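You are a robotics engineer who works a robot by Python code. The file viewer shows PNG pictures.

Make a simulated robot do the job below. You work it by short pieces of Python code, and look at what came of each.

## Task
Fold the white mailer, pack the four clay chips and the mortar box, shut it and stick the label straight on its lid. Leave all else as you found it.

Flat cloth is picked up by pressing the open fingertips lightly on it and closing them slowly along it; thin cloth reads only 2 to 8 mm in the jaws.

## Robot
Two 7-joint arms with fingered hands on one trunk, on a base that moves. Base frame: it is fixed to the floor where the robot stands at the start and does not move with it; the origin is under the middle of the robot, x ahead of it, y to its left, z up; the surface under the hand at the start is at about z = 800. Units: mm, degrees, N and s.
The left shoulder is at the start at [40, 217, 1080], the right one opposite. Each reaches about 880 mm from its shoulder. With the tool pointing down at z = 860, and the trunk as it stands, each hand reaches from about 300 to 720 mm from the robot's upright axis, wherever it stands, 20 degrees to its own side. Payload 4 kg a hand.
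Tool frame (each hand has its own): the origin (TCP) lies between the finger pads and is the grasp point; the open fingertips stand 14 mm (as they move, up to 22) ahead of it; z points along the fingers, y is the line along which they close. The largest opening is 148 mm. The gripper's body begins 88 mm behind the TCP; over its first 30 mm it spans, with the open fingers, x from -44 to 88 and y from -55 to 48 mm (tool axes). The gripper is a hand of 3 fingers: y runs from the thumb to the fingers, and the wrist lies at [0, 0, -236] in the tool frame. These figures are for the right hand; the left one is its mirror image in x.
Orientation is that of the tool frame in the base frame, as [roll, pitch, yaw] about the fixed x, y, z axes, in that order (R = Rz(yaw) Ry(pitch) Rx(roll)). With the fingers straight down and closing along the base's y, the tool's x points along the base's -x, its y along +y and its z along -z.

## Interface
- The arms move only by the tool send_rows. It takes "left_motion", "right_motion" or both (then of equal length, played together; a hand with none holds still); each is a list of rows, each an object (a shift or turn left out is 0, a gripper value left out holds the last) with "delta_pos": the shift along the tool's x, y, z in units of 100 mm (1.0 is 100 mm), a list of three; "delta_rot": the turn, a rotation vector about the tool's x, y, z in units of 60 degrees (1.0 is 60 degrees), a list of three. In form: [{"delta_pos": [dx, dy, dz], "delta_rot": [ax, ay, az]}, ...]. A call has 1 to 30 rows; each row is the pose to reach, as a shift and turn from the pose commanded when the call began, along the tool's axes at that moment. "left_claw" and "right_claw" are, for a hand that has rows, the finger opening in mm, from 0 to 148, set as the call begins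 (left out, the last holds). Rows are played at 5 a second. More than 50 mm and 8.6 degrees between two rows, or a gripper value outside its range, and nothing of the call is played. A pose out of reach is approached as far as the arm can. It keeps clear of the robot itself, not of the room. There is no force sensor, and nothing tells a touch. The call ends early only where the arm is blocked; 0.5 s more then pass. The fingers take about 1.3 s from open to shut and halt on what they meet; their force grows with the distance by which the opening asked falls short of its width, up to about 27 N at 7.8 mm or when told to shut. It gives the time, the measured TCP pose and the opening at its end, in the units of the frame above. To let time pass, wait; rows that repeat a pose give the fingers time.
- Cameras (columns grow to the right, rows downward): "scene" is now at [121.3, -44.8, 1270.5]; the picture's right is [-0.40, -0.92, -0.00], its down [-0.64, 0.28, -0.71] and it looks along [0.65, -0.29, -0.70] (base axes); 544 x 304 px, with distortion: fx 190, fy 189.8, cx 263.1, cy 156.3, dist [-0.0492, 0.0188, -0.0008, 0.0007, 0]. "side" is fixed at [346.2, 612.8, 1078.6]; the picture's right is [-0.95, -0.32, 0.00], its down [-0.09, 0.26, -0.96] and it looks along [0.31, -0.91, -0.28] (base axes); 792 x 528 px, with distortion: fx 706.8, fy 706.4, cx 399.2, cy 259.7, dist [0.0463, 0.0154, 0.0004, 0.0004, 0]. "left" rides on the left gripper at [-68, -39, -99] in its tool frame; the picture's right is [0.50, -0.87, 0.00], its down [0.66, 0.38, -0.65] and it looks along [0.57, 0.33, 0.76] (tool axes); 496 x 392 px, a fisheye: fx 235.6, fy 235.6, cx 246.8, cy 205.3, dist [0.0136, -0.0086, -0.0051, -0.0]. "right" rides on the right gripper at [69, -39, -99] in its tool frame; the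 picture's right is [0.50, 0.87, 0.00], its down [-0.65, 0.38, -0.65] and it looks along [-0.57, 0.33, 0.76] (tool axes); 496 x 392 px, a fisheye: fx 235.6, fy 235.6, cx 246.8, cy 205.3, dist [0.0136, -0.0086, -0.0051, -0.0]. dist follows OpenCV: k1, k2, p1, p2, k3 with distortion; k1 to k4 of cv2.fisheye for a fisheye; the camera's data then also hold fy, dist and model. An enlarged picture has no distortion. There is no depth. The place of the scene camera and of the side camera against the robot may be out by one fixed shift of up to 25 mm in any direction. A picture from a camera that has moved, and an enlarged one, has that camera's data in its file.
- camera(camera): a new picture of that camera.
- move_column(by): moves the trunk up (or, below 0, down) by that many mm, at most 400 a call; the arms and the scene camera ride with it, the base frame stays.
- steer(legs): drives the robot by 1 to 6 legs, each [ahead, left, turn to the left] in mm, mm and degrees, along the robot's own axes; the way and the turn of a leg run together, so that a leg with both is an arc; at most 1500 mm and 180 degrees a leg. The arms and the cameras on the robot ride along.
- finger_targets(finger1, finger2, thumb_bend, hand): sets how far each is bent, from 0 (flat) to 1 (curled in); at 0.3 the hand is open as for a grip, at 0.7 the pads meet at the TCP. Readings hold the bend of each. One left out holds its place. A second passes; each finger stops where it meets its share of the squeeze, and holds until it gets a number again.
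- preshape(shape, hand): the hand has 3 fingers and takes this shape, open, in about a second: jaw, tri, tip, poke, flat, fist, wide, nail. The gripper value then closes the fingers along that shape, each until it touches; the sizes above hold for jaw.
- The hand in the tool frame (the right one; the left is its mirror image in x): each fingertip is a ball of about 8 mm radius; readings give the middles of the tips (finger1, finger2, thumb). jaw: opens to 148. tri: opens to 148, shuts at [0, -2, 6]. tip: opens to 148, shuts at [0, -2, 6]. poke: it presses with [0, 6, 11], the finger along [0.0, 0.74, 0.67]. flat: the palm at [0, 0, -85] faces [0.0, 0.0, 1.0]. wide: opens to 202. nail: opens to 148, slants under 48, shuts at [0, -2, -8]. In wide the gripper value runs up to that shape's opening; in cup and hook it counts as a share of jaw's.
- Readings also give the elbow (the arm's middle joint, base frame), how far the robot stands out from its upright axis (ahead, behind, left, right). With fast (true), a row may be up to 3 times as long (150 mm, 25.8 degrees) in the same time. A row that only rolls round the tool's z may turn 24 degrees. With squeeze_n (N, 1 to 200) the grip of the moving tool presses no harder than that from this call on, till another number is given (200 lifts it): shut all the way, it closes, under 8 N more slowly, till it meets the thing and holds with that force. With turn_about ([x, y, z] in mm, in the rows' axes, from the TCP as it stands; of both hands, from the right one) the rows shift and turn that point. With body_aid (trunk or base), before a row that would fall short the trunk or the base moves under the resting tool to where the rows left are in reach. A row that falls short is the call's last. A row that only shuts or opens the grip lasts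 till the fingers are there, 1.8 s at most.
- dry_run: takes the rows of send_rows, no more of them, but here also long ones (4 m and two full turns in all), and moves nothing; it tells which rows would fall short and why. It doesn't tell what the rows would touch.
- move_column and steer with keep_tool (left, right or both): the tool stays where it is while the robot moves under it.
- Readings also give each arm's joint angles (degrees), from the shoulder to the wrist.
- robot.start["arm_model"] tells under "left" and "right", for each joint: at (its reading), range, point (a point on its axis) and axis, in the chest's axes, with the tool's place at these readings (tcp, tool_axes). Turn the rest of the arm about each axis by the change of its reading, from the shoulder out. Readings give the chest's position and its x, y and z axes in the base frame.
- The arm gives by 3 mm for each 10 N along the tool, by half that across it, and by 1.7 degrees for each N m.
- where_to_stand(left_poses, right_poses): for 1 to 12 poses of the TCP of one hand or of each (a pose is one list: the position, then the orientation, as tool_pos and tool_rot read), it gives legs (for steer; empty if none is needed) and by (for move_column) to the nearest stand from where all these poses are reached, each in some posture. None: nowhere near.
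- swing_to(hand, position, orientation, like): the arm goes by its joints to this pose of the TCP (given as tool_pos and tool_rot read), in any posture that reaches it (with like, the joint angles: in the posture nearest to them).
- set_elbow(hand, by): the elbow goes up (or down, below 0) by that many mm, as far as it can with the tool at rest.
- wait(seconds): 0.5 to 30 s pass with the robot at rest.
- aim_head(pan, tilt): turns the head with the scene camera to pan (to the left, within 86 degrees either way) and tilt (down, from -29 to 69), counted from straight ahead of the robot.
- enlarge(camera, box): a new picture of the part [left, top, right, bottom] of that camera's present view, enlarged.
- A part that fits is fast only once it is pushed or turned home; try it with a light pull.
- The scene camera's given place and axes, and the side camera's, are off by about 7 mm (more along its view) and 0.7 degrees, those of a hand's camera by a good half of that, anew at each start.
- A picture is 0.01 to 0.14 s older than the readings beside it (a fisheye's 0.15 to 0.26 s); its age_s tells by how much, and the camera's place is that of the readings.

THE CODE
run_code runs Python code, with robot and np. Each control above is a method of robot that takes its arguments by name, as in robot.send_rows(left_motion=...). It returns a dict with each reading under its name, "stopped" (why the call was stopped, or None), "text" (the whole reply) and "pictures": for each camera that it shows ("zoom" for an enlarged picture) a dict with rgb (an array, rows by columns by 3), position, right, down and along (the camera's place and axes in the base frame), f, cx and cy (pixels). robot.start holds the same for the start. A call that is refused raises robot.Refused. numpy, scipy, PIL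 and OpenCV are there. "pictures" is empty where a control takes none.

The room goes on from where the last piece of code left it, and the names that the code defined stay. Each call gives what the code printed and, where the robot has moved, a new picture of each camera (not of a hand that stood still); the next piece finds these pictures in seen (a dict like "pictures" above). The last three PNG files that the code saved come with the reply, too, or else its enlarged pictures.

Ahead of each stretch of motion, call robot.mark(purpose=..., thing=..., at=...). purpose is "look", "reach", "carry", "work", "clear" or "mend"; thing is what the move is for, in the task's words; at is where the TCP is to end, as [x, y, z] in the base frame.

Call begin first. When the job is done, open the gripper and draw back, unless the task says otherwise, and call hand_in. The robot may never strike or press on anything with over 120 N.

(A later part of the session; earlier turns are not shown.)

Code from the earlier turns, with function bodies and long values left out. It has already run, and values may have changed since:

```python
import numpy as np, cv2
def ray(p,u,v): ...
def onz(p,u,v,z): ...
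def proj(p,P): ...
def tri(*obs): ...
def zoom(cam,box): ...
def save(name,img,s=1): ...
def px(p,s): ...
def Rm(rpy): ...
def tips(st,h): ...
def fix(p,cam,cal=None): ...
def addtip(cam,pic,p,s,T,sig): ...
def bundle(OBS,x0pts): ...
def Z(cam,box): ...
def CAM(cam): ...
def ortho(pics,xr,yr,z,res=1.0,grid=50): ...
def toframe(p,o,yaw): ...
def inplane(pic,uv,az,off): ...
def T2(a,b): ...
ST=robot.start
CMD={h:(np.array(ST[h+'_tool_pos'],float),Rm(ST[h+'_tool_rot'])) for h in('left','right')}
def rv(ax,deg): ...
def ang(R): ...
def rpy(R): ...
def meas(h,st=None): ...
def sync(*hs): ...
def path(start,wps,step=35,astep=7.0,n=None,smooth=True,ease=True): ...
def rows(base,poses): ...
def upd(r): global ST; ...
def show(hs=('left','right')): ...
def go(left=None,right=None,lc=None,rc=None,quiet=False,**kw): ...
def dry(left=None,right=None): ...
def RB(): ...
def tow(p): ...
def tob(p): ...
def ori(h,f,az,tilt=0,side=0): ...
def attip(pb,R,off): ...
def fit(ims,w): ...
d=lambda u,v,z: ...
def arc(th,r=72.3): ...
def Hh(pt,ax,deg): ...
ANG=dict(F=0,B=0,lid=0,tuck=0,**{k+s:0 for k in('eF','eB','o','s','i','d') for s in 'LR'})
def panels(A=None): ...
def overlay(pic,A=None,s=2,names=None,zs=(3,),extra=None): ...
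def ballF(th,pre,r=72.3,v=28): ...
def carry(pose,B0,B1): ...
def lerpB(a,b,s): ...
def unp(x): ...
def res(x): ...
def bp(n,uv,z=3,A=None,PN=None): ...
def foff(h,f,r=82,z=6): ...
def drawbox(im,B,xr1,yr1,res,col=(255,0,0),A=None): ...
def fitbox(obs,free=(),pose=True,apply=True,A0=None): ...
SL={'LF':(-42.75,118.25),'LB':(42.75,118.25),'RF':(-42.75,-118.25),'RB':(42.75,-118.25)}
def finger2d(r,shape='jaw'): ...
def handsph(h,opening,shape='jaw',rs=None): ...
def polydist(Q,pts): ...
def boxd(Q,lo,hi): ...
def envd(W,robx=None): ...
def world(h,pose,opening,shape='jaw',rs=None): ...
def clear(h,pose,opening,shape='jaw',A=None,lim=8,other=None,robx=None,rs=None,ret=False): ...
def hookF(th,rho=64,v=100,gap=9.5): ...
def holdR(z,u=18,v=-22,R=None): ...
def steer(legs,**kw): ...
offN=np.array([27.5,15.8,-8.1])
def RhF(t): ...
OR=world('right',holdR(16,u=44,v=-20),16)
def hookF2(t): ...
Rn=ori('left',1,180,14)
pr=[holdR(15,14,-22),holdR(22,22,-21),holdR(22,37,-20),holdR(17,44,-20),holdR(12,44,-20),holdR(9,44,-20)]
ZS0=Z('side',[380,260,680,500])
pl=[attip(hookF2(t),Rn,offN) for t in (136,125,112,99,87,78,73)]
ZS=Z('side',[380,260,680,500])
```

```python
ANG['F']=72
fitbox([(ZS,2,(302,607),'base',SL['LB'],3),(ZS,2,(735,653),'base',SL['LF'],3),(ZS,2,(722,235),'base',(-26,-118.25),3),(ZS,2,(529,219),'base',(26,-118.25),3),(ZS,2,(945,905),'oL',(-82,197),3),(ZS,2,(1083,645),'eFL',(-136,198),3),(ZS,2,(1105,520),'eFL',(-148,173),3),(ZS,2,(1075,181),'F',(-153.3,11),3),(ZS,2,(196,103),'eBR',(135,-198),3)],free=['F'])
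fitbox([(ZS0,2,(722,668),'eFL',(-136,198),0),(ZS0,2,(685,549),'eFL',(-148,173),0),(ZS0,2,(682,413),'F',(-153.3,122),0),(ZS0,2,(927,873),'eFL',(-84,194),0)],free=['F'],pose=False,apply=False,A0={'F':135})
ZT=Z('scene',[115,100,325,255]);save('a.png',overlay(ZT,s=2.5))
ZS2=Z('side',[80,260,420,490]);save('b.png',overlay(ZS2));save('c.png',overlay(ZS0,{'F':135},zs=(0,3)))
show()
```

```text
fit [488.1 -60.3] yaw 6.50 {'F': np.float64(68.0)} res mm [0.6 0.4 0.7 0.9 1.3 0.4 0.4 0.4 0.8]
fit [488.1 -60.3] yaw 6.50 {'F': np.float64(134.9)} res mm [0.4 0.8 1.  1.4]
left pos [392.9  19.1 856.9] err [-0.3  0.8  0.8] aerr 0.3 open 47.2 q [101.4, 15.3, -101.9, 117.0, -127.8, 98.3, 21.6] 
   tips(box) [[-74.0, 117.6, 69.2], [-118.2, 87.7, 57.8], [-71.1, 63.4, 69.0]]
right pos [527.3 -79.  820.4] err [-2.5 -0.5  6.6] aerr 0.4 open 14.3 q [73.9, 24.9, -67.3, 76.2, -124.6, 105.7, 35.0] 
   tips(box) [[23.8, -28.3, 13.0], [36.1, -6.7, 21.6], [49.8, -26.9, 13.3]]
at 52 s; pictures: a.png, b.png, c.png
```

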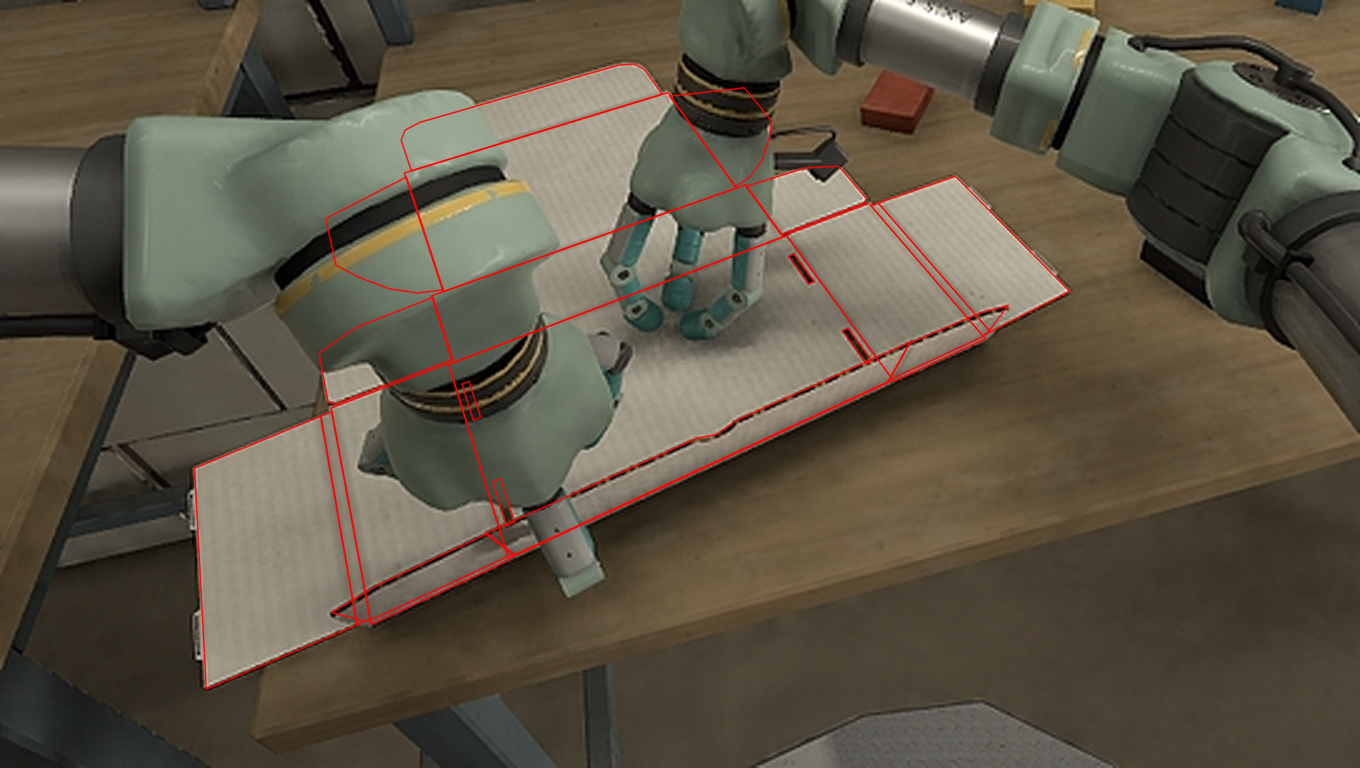

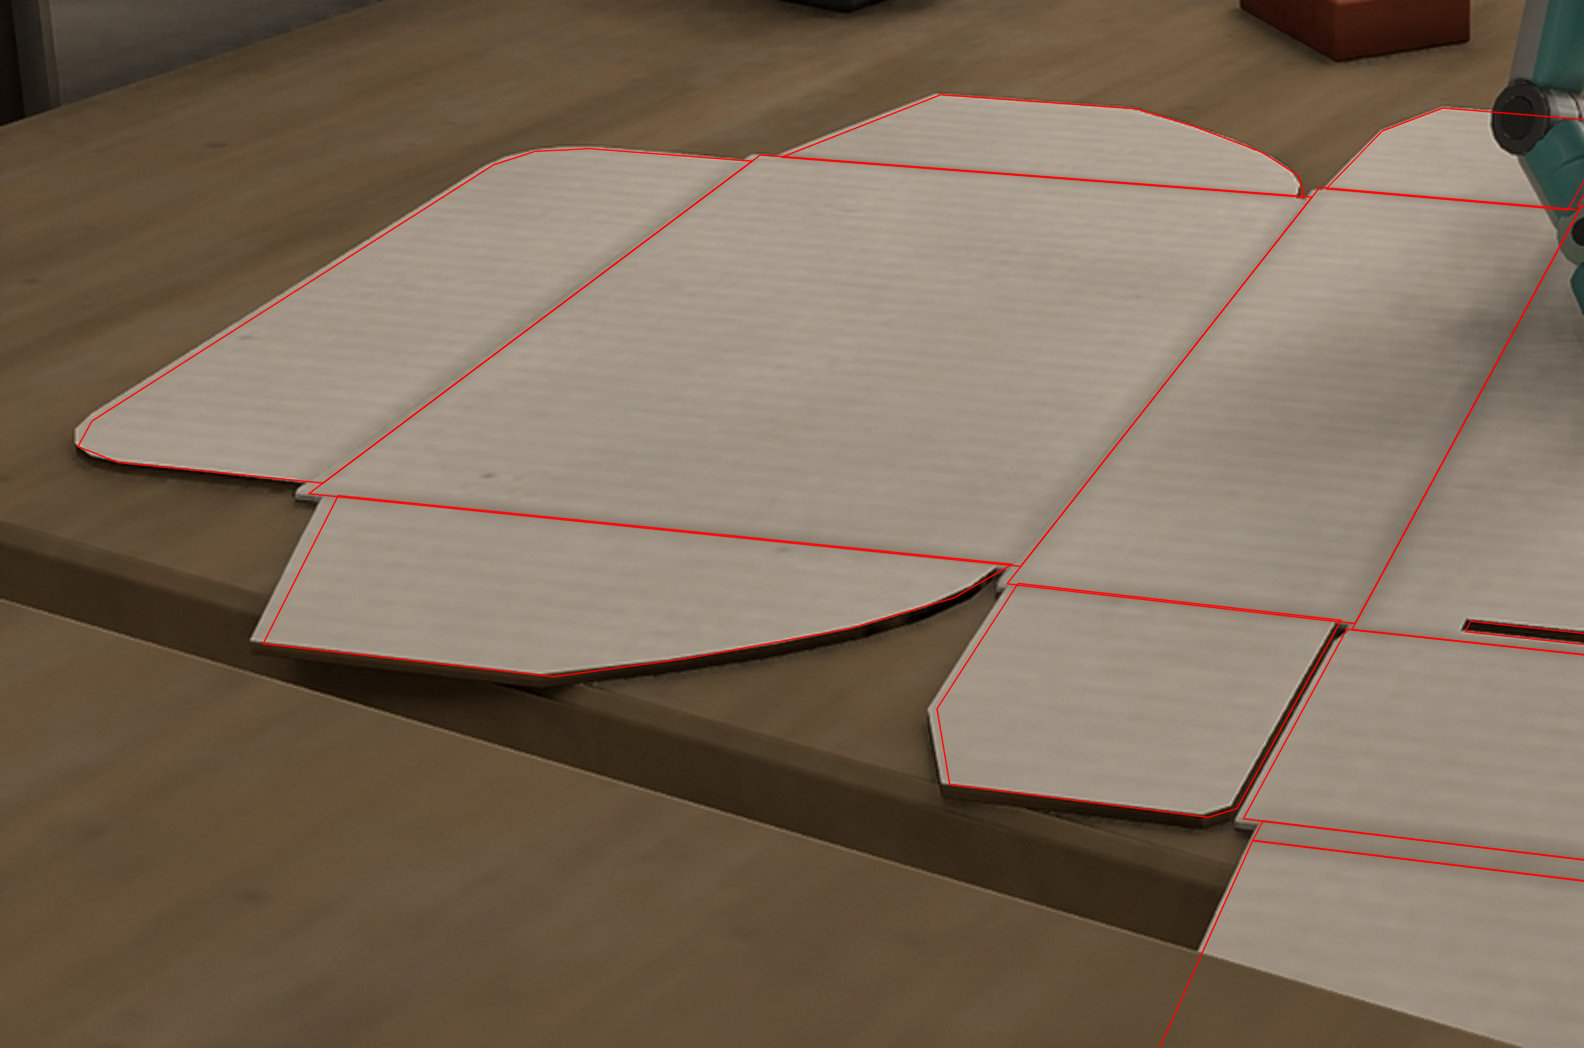

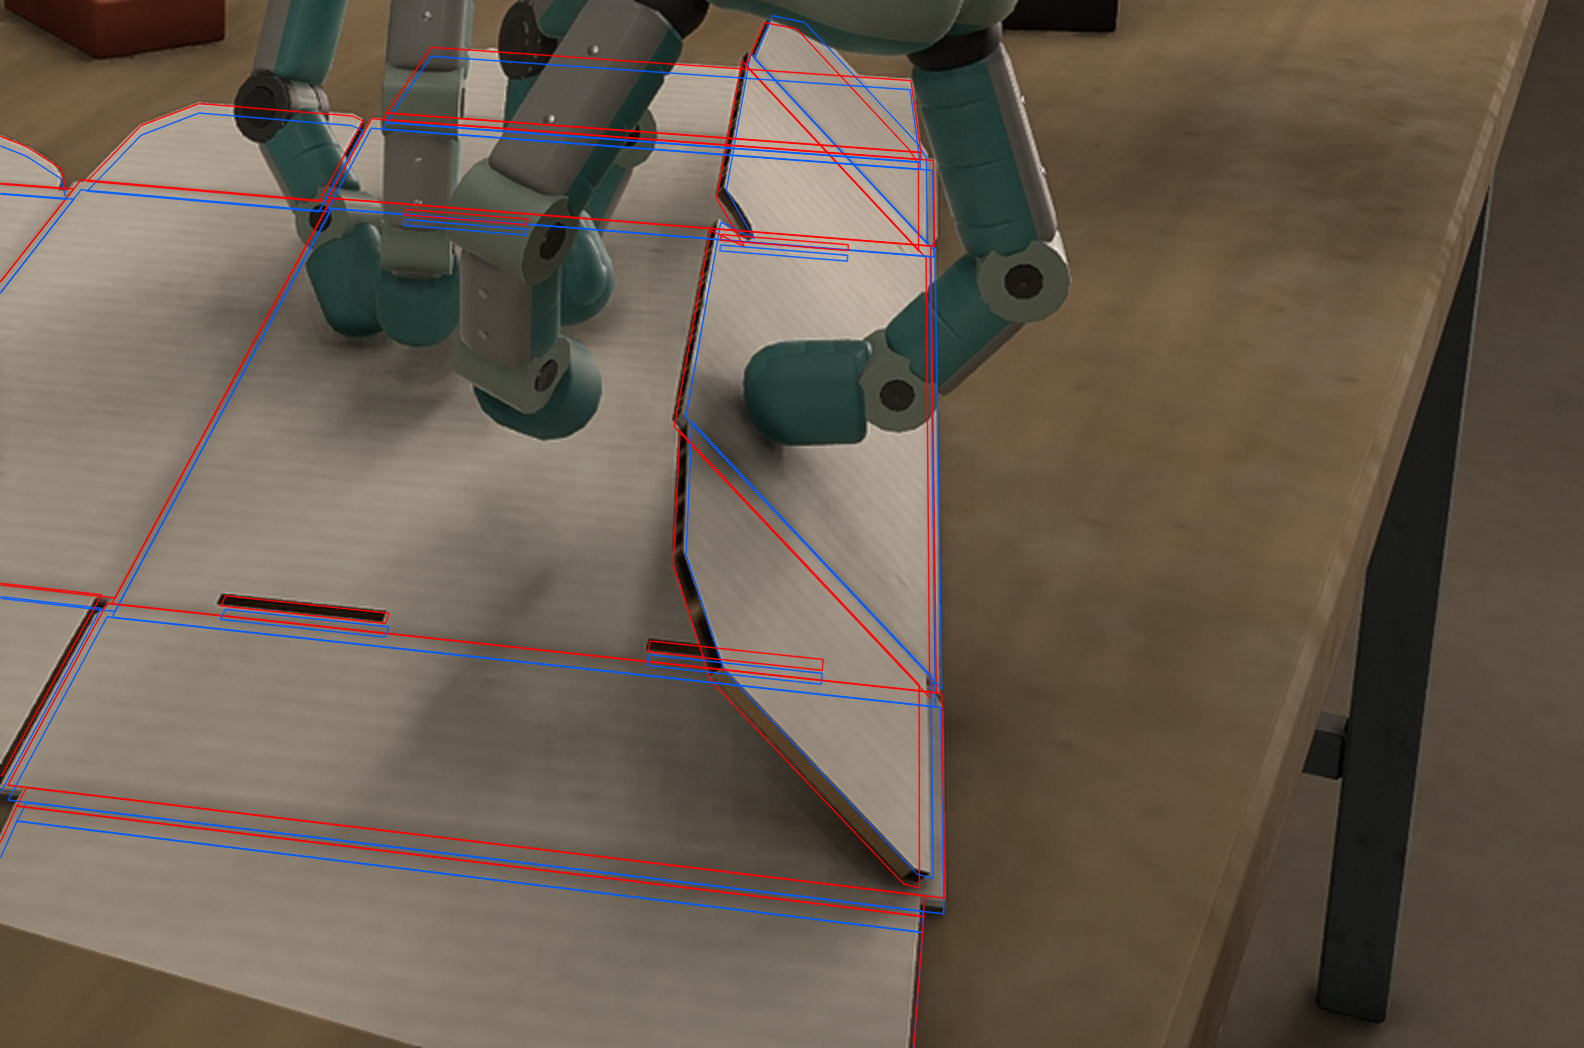

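```python
Rn=ori('left',1,180,14)
def hookF3(t): return hookF(t,rho=np.interp(t,[68,167],[67,49]),v=92,gap=np.interp(t,[90,145],[9.5,10.5]))
OR=world('right',meas('right'),16)
for th in(100,150,167):print(th,clear('left',attip(hookF3(th),Rn,offN),47,'nail',{'F':th},other=OR,lim=12),'|',clear('right',meas('right'),16,A={'F':th},lim=12))
pl=[attip(hookF3(t),Rn,offN) for t in (68,75,85,96,107,118,129,140,150,158,164,168,168,168)]
pr=path(CMD['right'],[(CMD['right'][0]-[0,0,2],CMD['right'][1])],n=2)
robot.mark(purpose='work',thing='white mailer (crease the front wall)',at=pl[-1][0].tolist())
go(pl,pr);print(ST['left_fingertips'])
ZS0=Z('side',[380,260,680,500]);save('a.png',overlay(ZS0,{'F':167},zs=(0,)))
pl=[attip(hookF3(t),Rn,offN) for t in (160,146,130,114,99,86,76,70)]
robot.mark(purpose='clear',thing='white mailer (front wall)',at=pl[-1][0].tolist())
go(pl)
ZS=Z('side',[380,260,680,500]);save('b.png',overlay(ZS,{'F':86}))
```

```text
100 F:tip1=-0.1 F:f1_2=6.2 | table:tip0=4.6 table:tip2=4.7 base:tip0=1.5 base:tip2=1.7
150 F:tip1=0.8 F:f1_2=3.6 | table:tip0=4.6 table:tip2=4.7 base:tip0=1.5 base:tip2=1.7 F:f0_1=8.1
167 base:f1_2=10.7 base:tip1=11.6 F:tip1=0.9 F:f1_2=1.7 | table:tip0=4.6 table:tip2=4.7 base:tip0=1.5 base:tip2=1.7 F:f0_1=11 F:f0_2=11.3
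t 55.2
left pos [468.1  31.1 835.3] err [-6.8  0.2 14.3] aerr 1.2 open 47.0 q [98.2, 16.6, -104.2, 100.7, -124.6, 91.2, 4.8] 
   tips(box) [[3.7, 120.4, 47.2], [-39.9, 93.5, 40.0], [3.8, 66.2, 47.2]]
right pos [527.4 -77.6 822.2] err [-2.4  0.9 10.4] aerr 1.0 open 16.3 q [74.0, 24.5, -67.4, 75.3, -124.8, 105.3, 34.5] 
   tips(box) [[21.7, -27.4, 12.4], [36.3, -5.3, 23.3], [53.2, -26.6, 13.6]]
[[-27.0, 15.9, -8.1], [24.7, 14.7, -10.6], [0.0, -31.1, -7.6]]
t 57.4
left pos [395.5  24.4 860.1] err [-2.4  2.3  0.2] aerr 0.2 open 48.0 q [102.2, 16.5, -102.3, 117.2, -127.0, 97.1, 18.4] 
   tips(box) [[-69.4, 121.9, 72.4], [-114.8, 95.0, 61.3], [-69.3, 67.7, 72.1]]
at 57 s; pictures: scene, left, side, a.png, b.png
```

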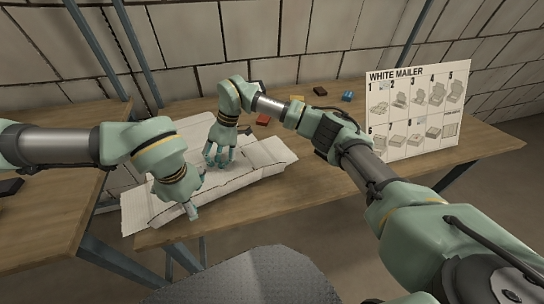

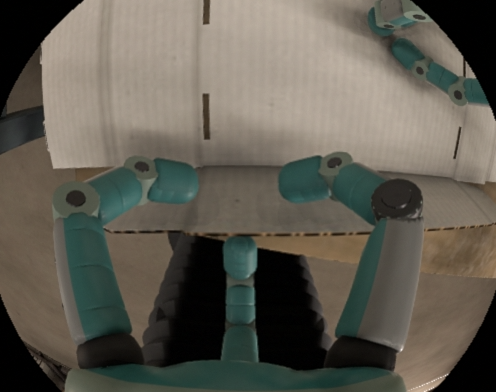

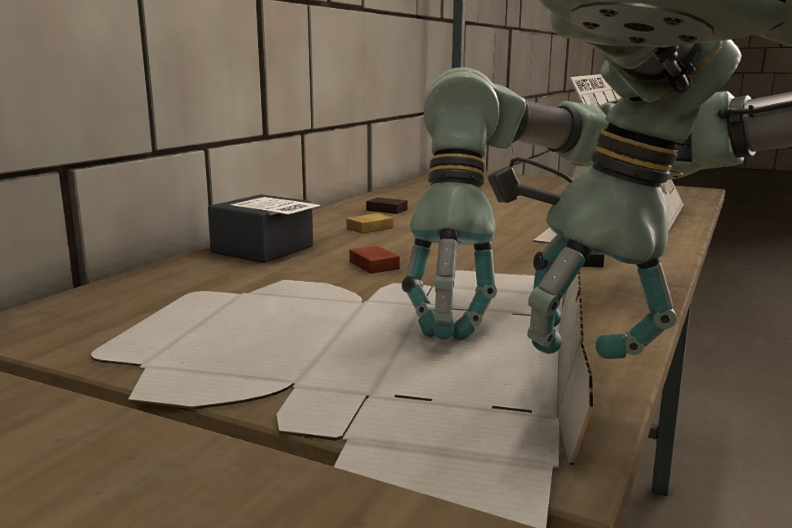

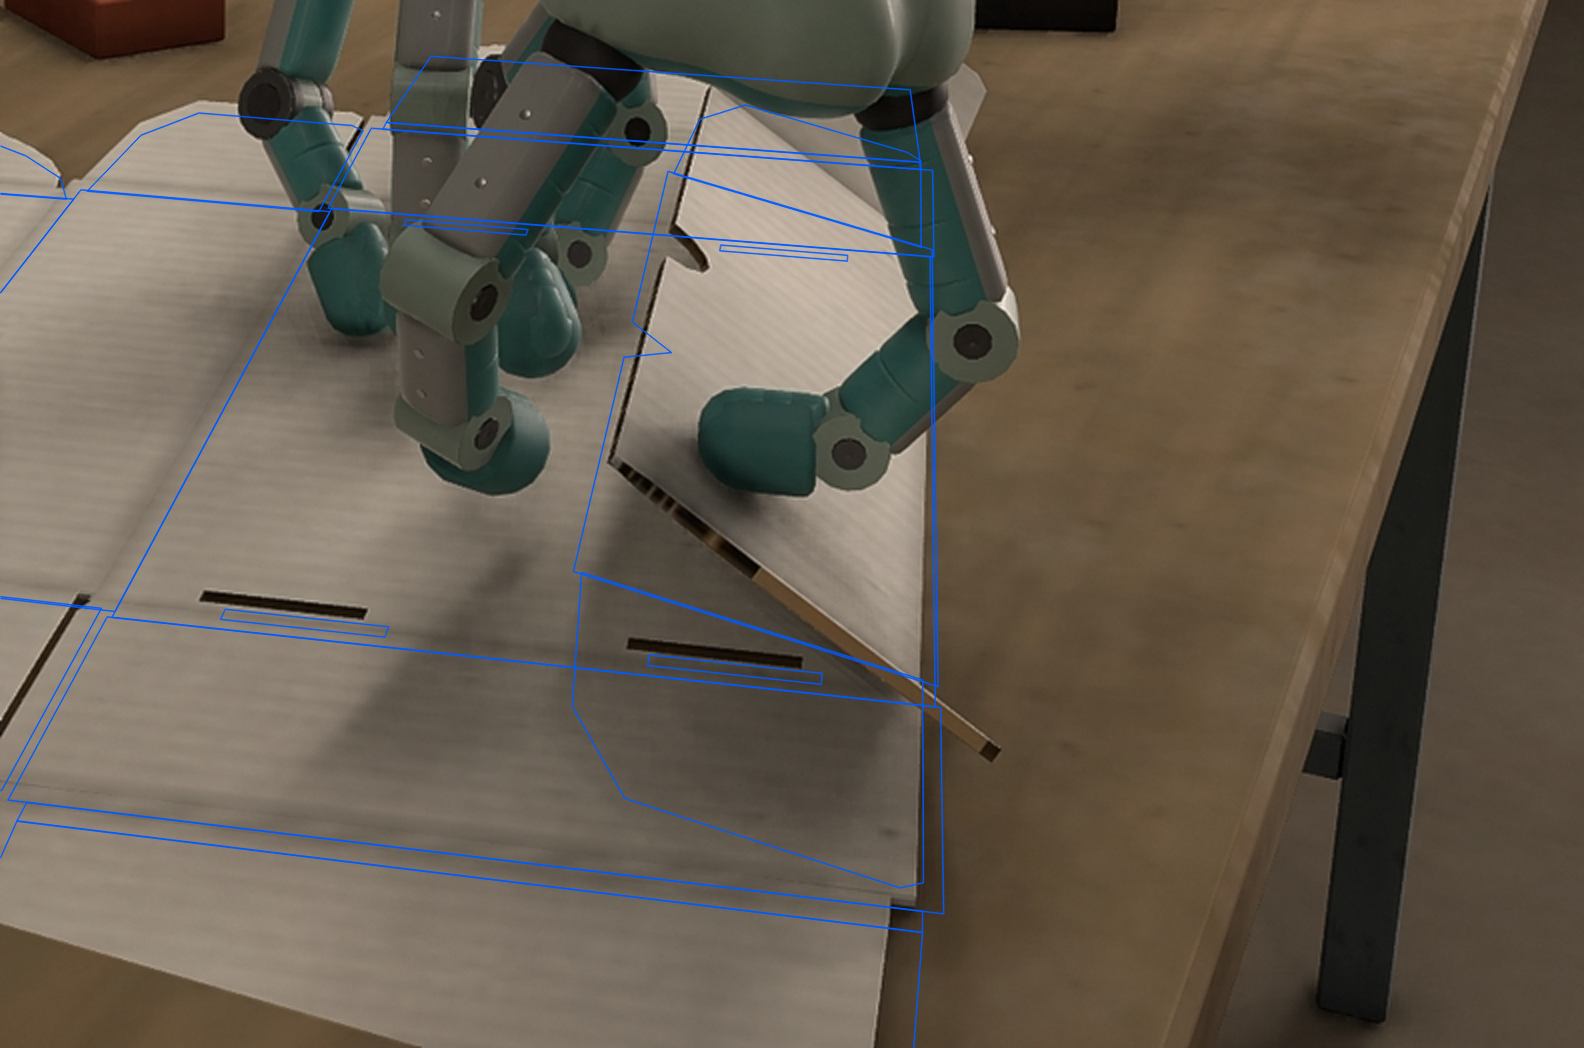

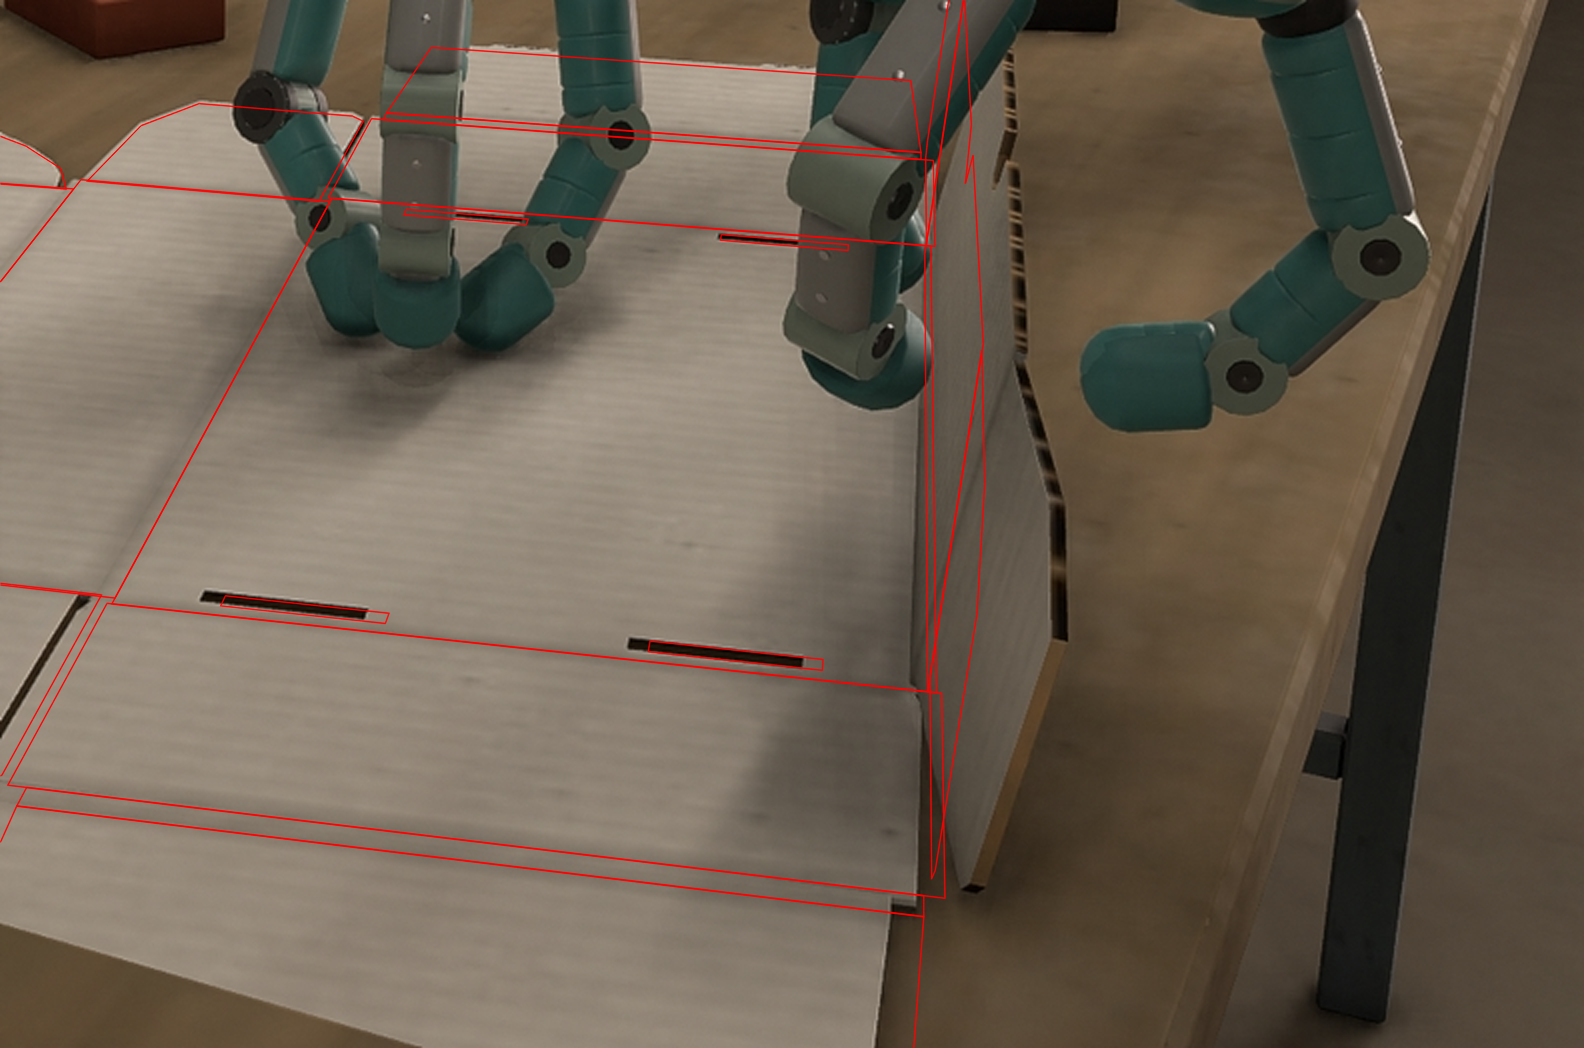

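```python
ZT=Z('scene',[115,130,325,255]);save('a.png',ZT,2.5)
fitbox([(ZS,2,(284,604),'base',SL['LB'],3),(ZS,2,(715,653),'base',SL['LF'],3),(ZS,2,(719,236),'base',(-26,-118.25),3),(ZS,2,(527,220),'base',(26,-118.25),3),(ZS,2,(917,903),'oL',(-82,197),3),(ZS,2,(1053,640),'eFL',(-136,198),3),(ZS,2,(1052,505),'eFL',(-148,173),3),(ZS,2,(1008,163),'F',(-153.3,11),3),(ZS,2,(1015,361),'F',(-153.3,122),3),(ZS,2,(971,884),'eFL',(-88,198),3),(ZS,2,(198,101),'eBR',(135,-198),3)],free=['F','eFL'])
fitbox([(ZS0,2,(612,457),'F',(-153.3,122),0),(ZS0,2,(662,258),'F',(-153.3,11),0),(ZS0,2,(762,566),'eFL',(-136,198),0),(ZS0,2,(992,742),'eFL',(-88,198),0)],free=['F','eFL'],pose=False,apply=False,A0={'F':145,'eFL':-20})
save('b.png',overlay(ZS));save('c.png',overlay(ZT,s=2.5))
```

```text
fit [490.4 -60. ] yaw 5.78 {'F': np.float64(78.2), 'eFL': np.float64(-7.4)} res mm [0.6 0.3 0.5 0.8 1.  0.1 0.2 0.3 1.3 0.5 0.9]
fit [490.4 -60. ] yaw 5.78 {'F': np.float64(145.7), 'eFL': np.float64(-22.6)} res mm [1.1 1.4 0.3 0.3]
at 57 s; pictures: a.png, b.png, c.png
```

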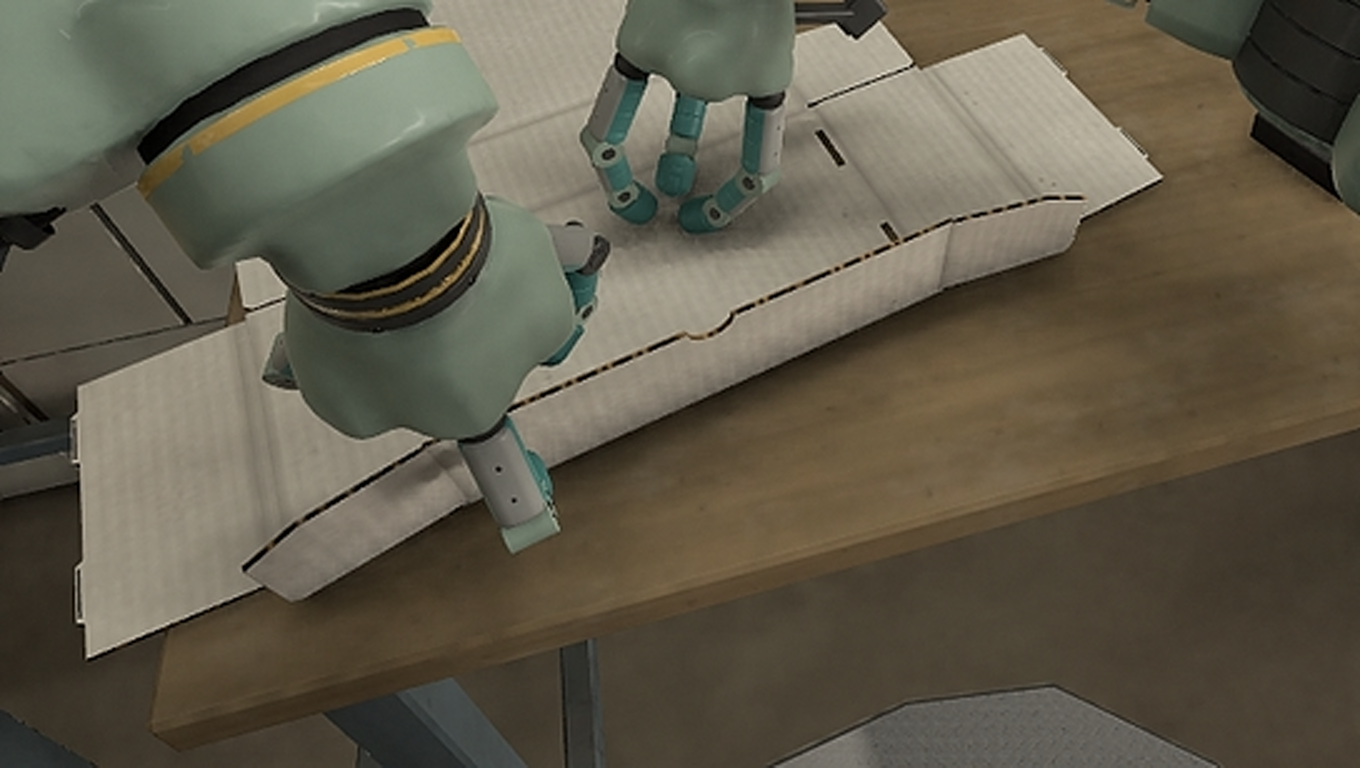

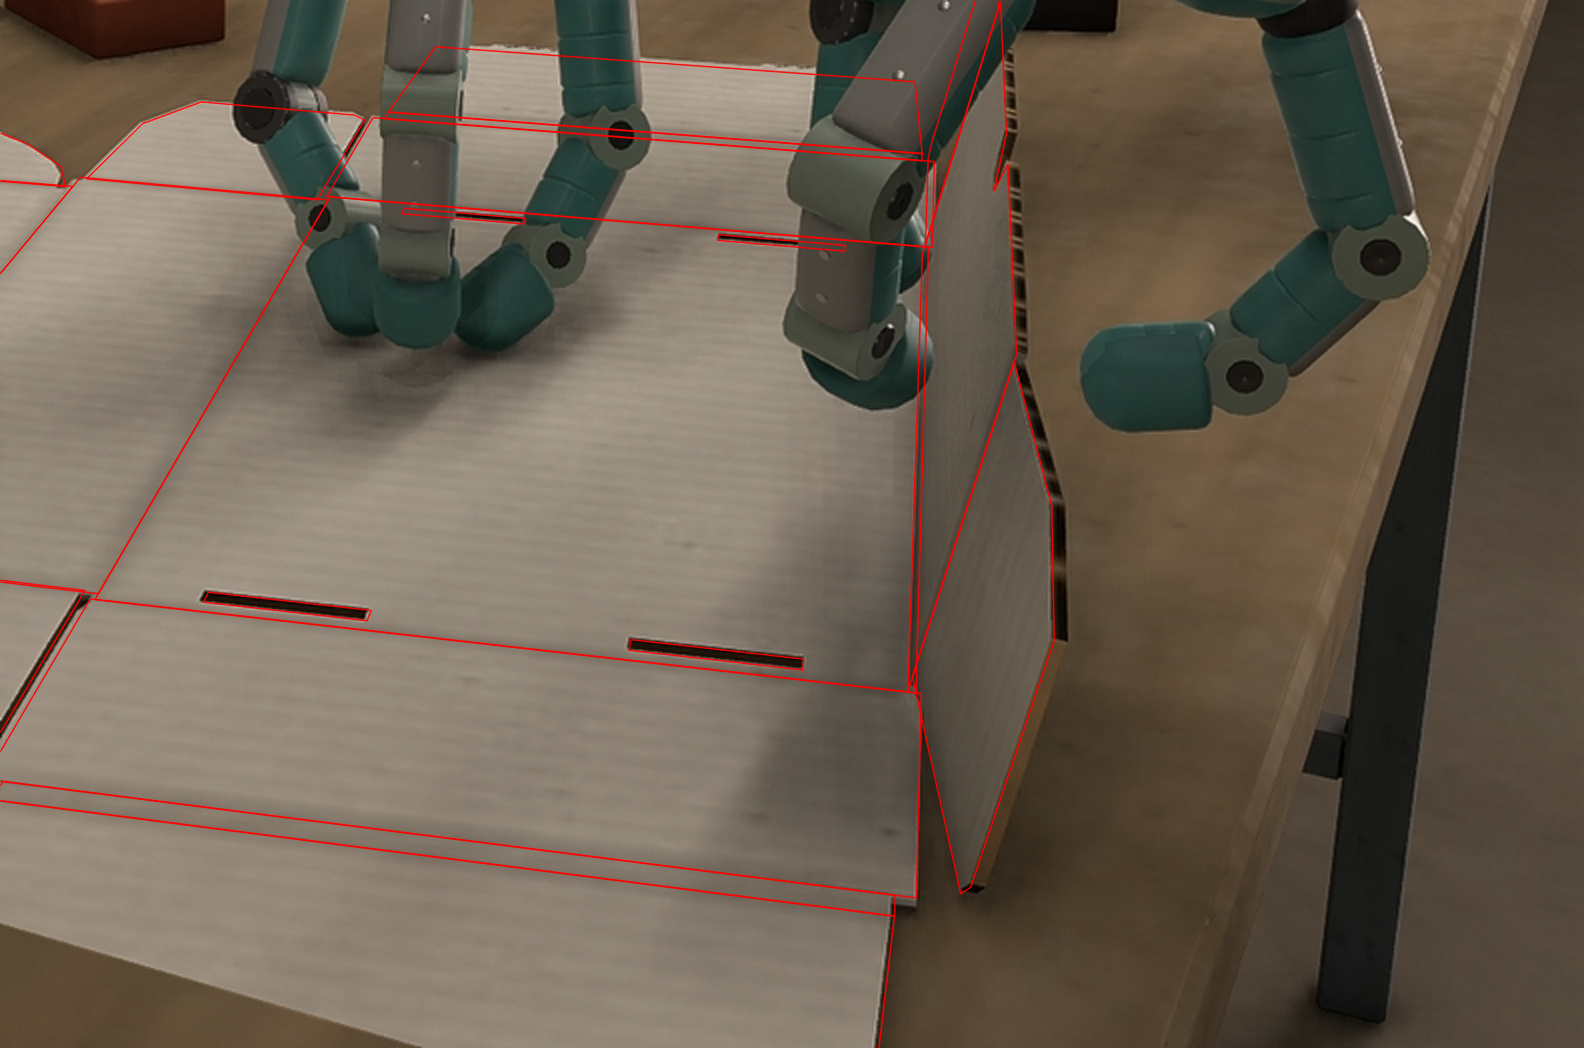

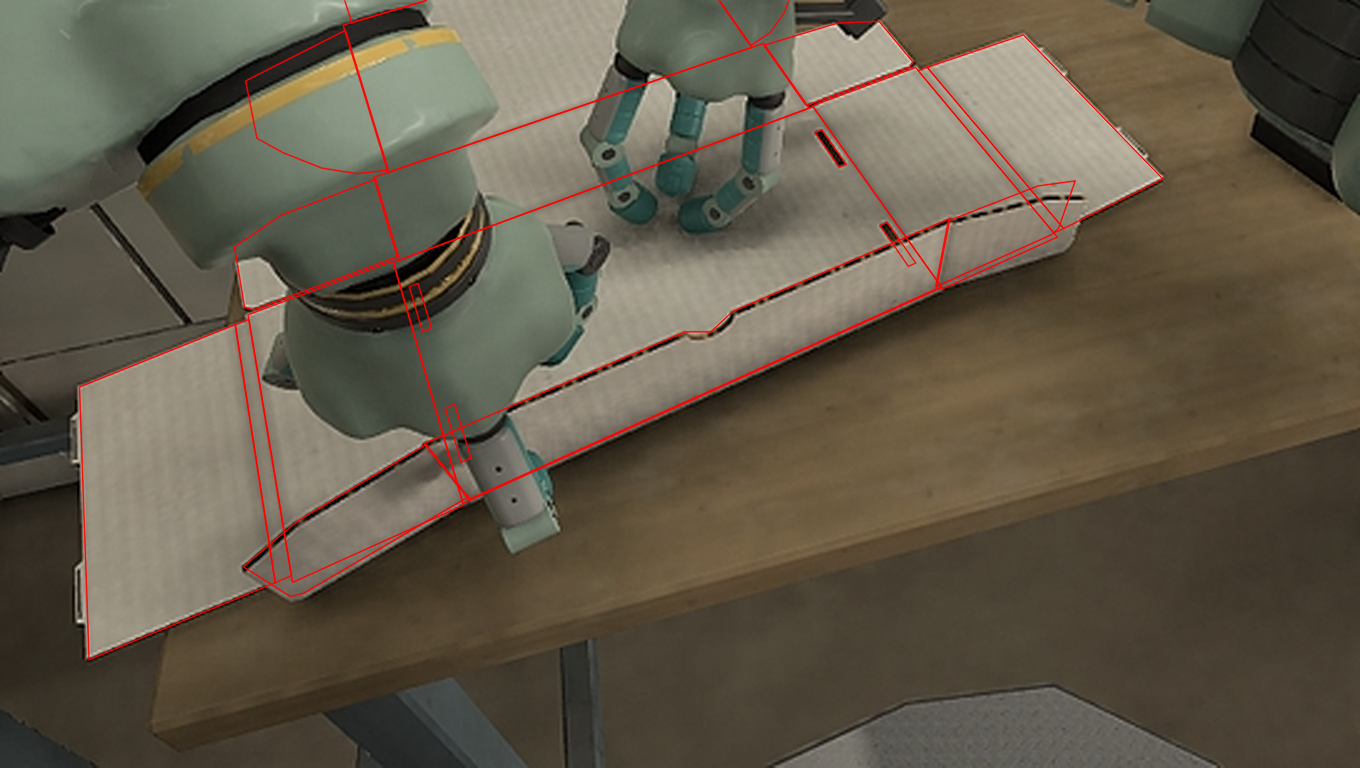

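```python
def hookF4(t): return hookF(t,rho=np.interp(t,[70,140],[67,54]),v=92,gap=np.interp(t,[90,145],[9.5,10.5]))
pl=[attip(hookF4(t),Rn,offN) for t in (77,87,99,111,122,131,137,141)]
robot.mark(purpose='work',thing='white mailer (crease the front wall)',at=pl[-1][0].tolist())
go(pl);upd(robot.wait(seconds=4));show(['left'])
ZS0=Z('side',[380,260,680,500]);save('a.png',overlay(ZS0,{'F':140},zs=(0,)))
pl=[attip(hookF4(t),Rn,offN) for t in (133,120,106,93,82,74,70)]
robot.mark(purpose='clear',thing='white mailer (front wall)',at=pl[-1][0].tolist())
go(pl)
ZS=Z('side',[380,260,680,500]);save('b.png',overlay(ZS))
```

```text
t 59.3
left pos [465.9  32.2 844.5] err [-2.   1.6  1.9] aerr 0.2 open 48.0 q [99.9, 16.7, -104.3, 102.9, -125.0, 92.3, 6.4] 
   tips(box) [[-2.3, 121.7, 56.8], [-48.8, 93.8, 44.4], [-1.5, 67.5, 56.5]]
left pos [466.4  32.8 845.4] err [-1.5  2.2  2.8] aerr 0.2 open 47.4 q [99.9, 16.7, -104.3, 102.9, -125.0, 92.3, 6.4] 
   tips(box) [[-1.8, 122.2, 57.7], [-46.9, 95.1, 46.3], [-0.9, 68.0, 57.4]]
t 65.3
left pos [399.7  27.2 860.8] err [-1.3  3.3  0.6] aerr 0.2 open 47.3 q [102.4, 16.7, -102.5, 116.8, -126.7, 96.8, 17.8] 
   tips(box) [[-68.7, 123.3, 73.2], [-113.8, 96.3, 61.6], [-67.9, 69.1, 72.8]]
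at 65 s; pictures: scene, side, a.png, b.png
```

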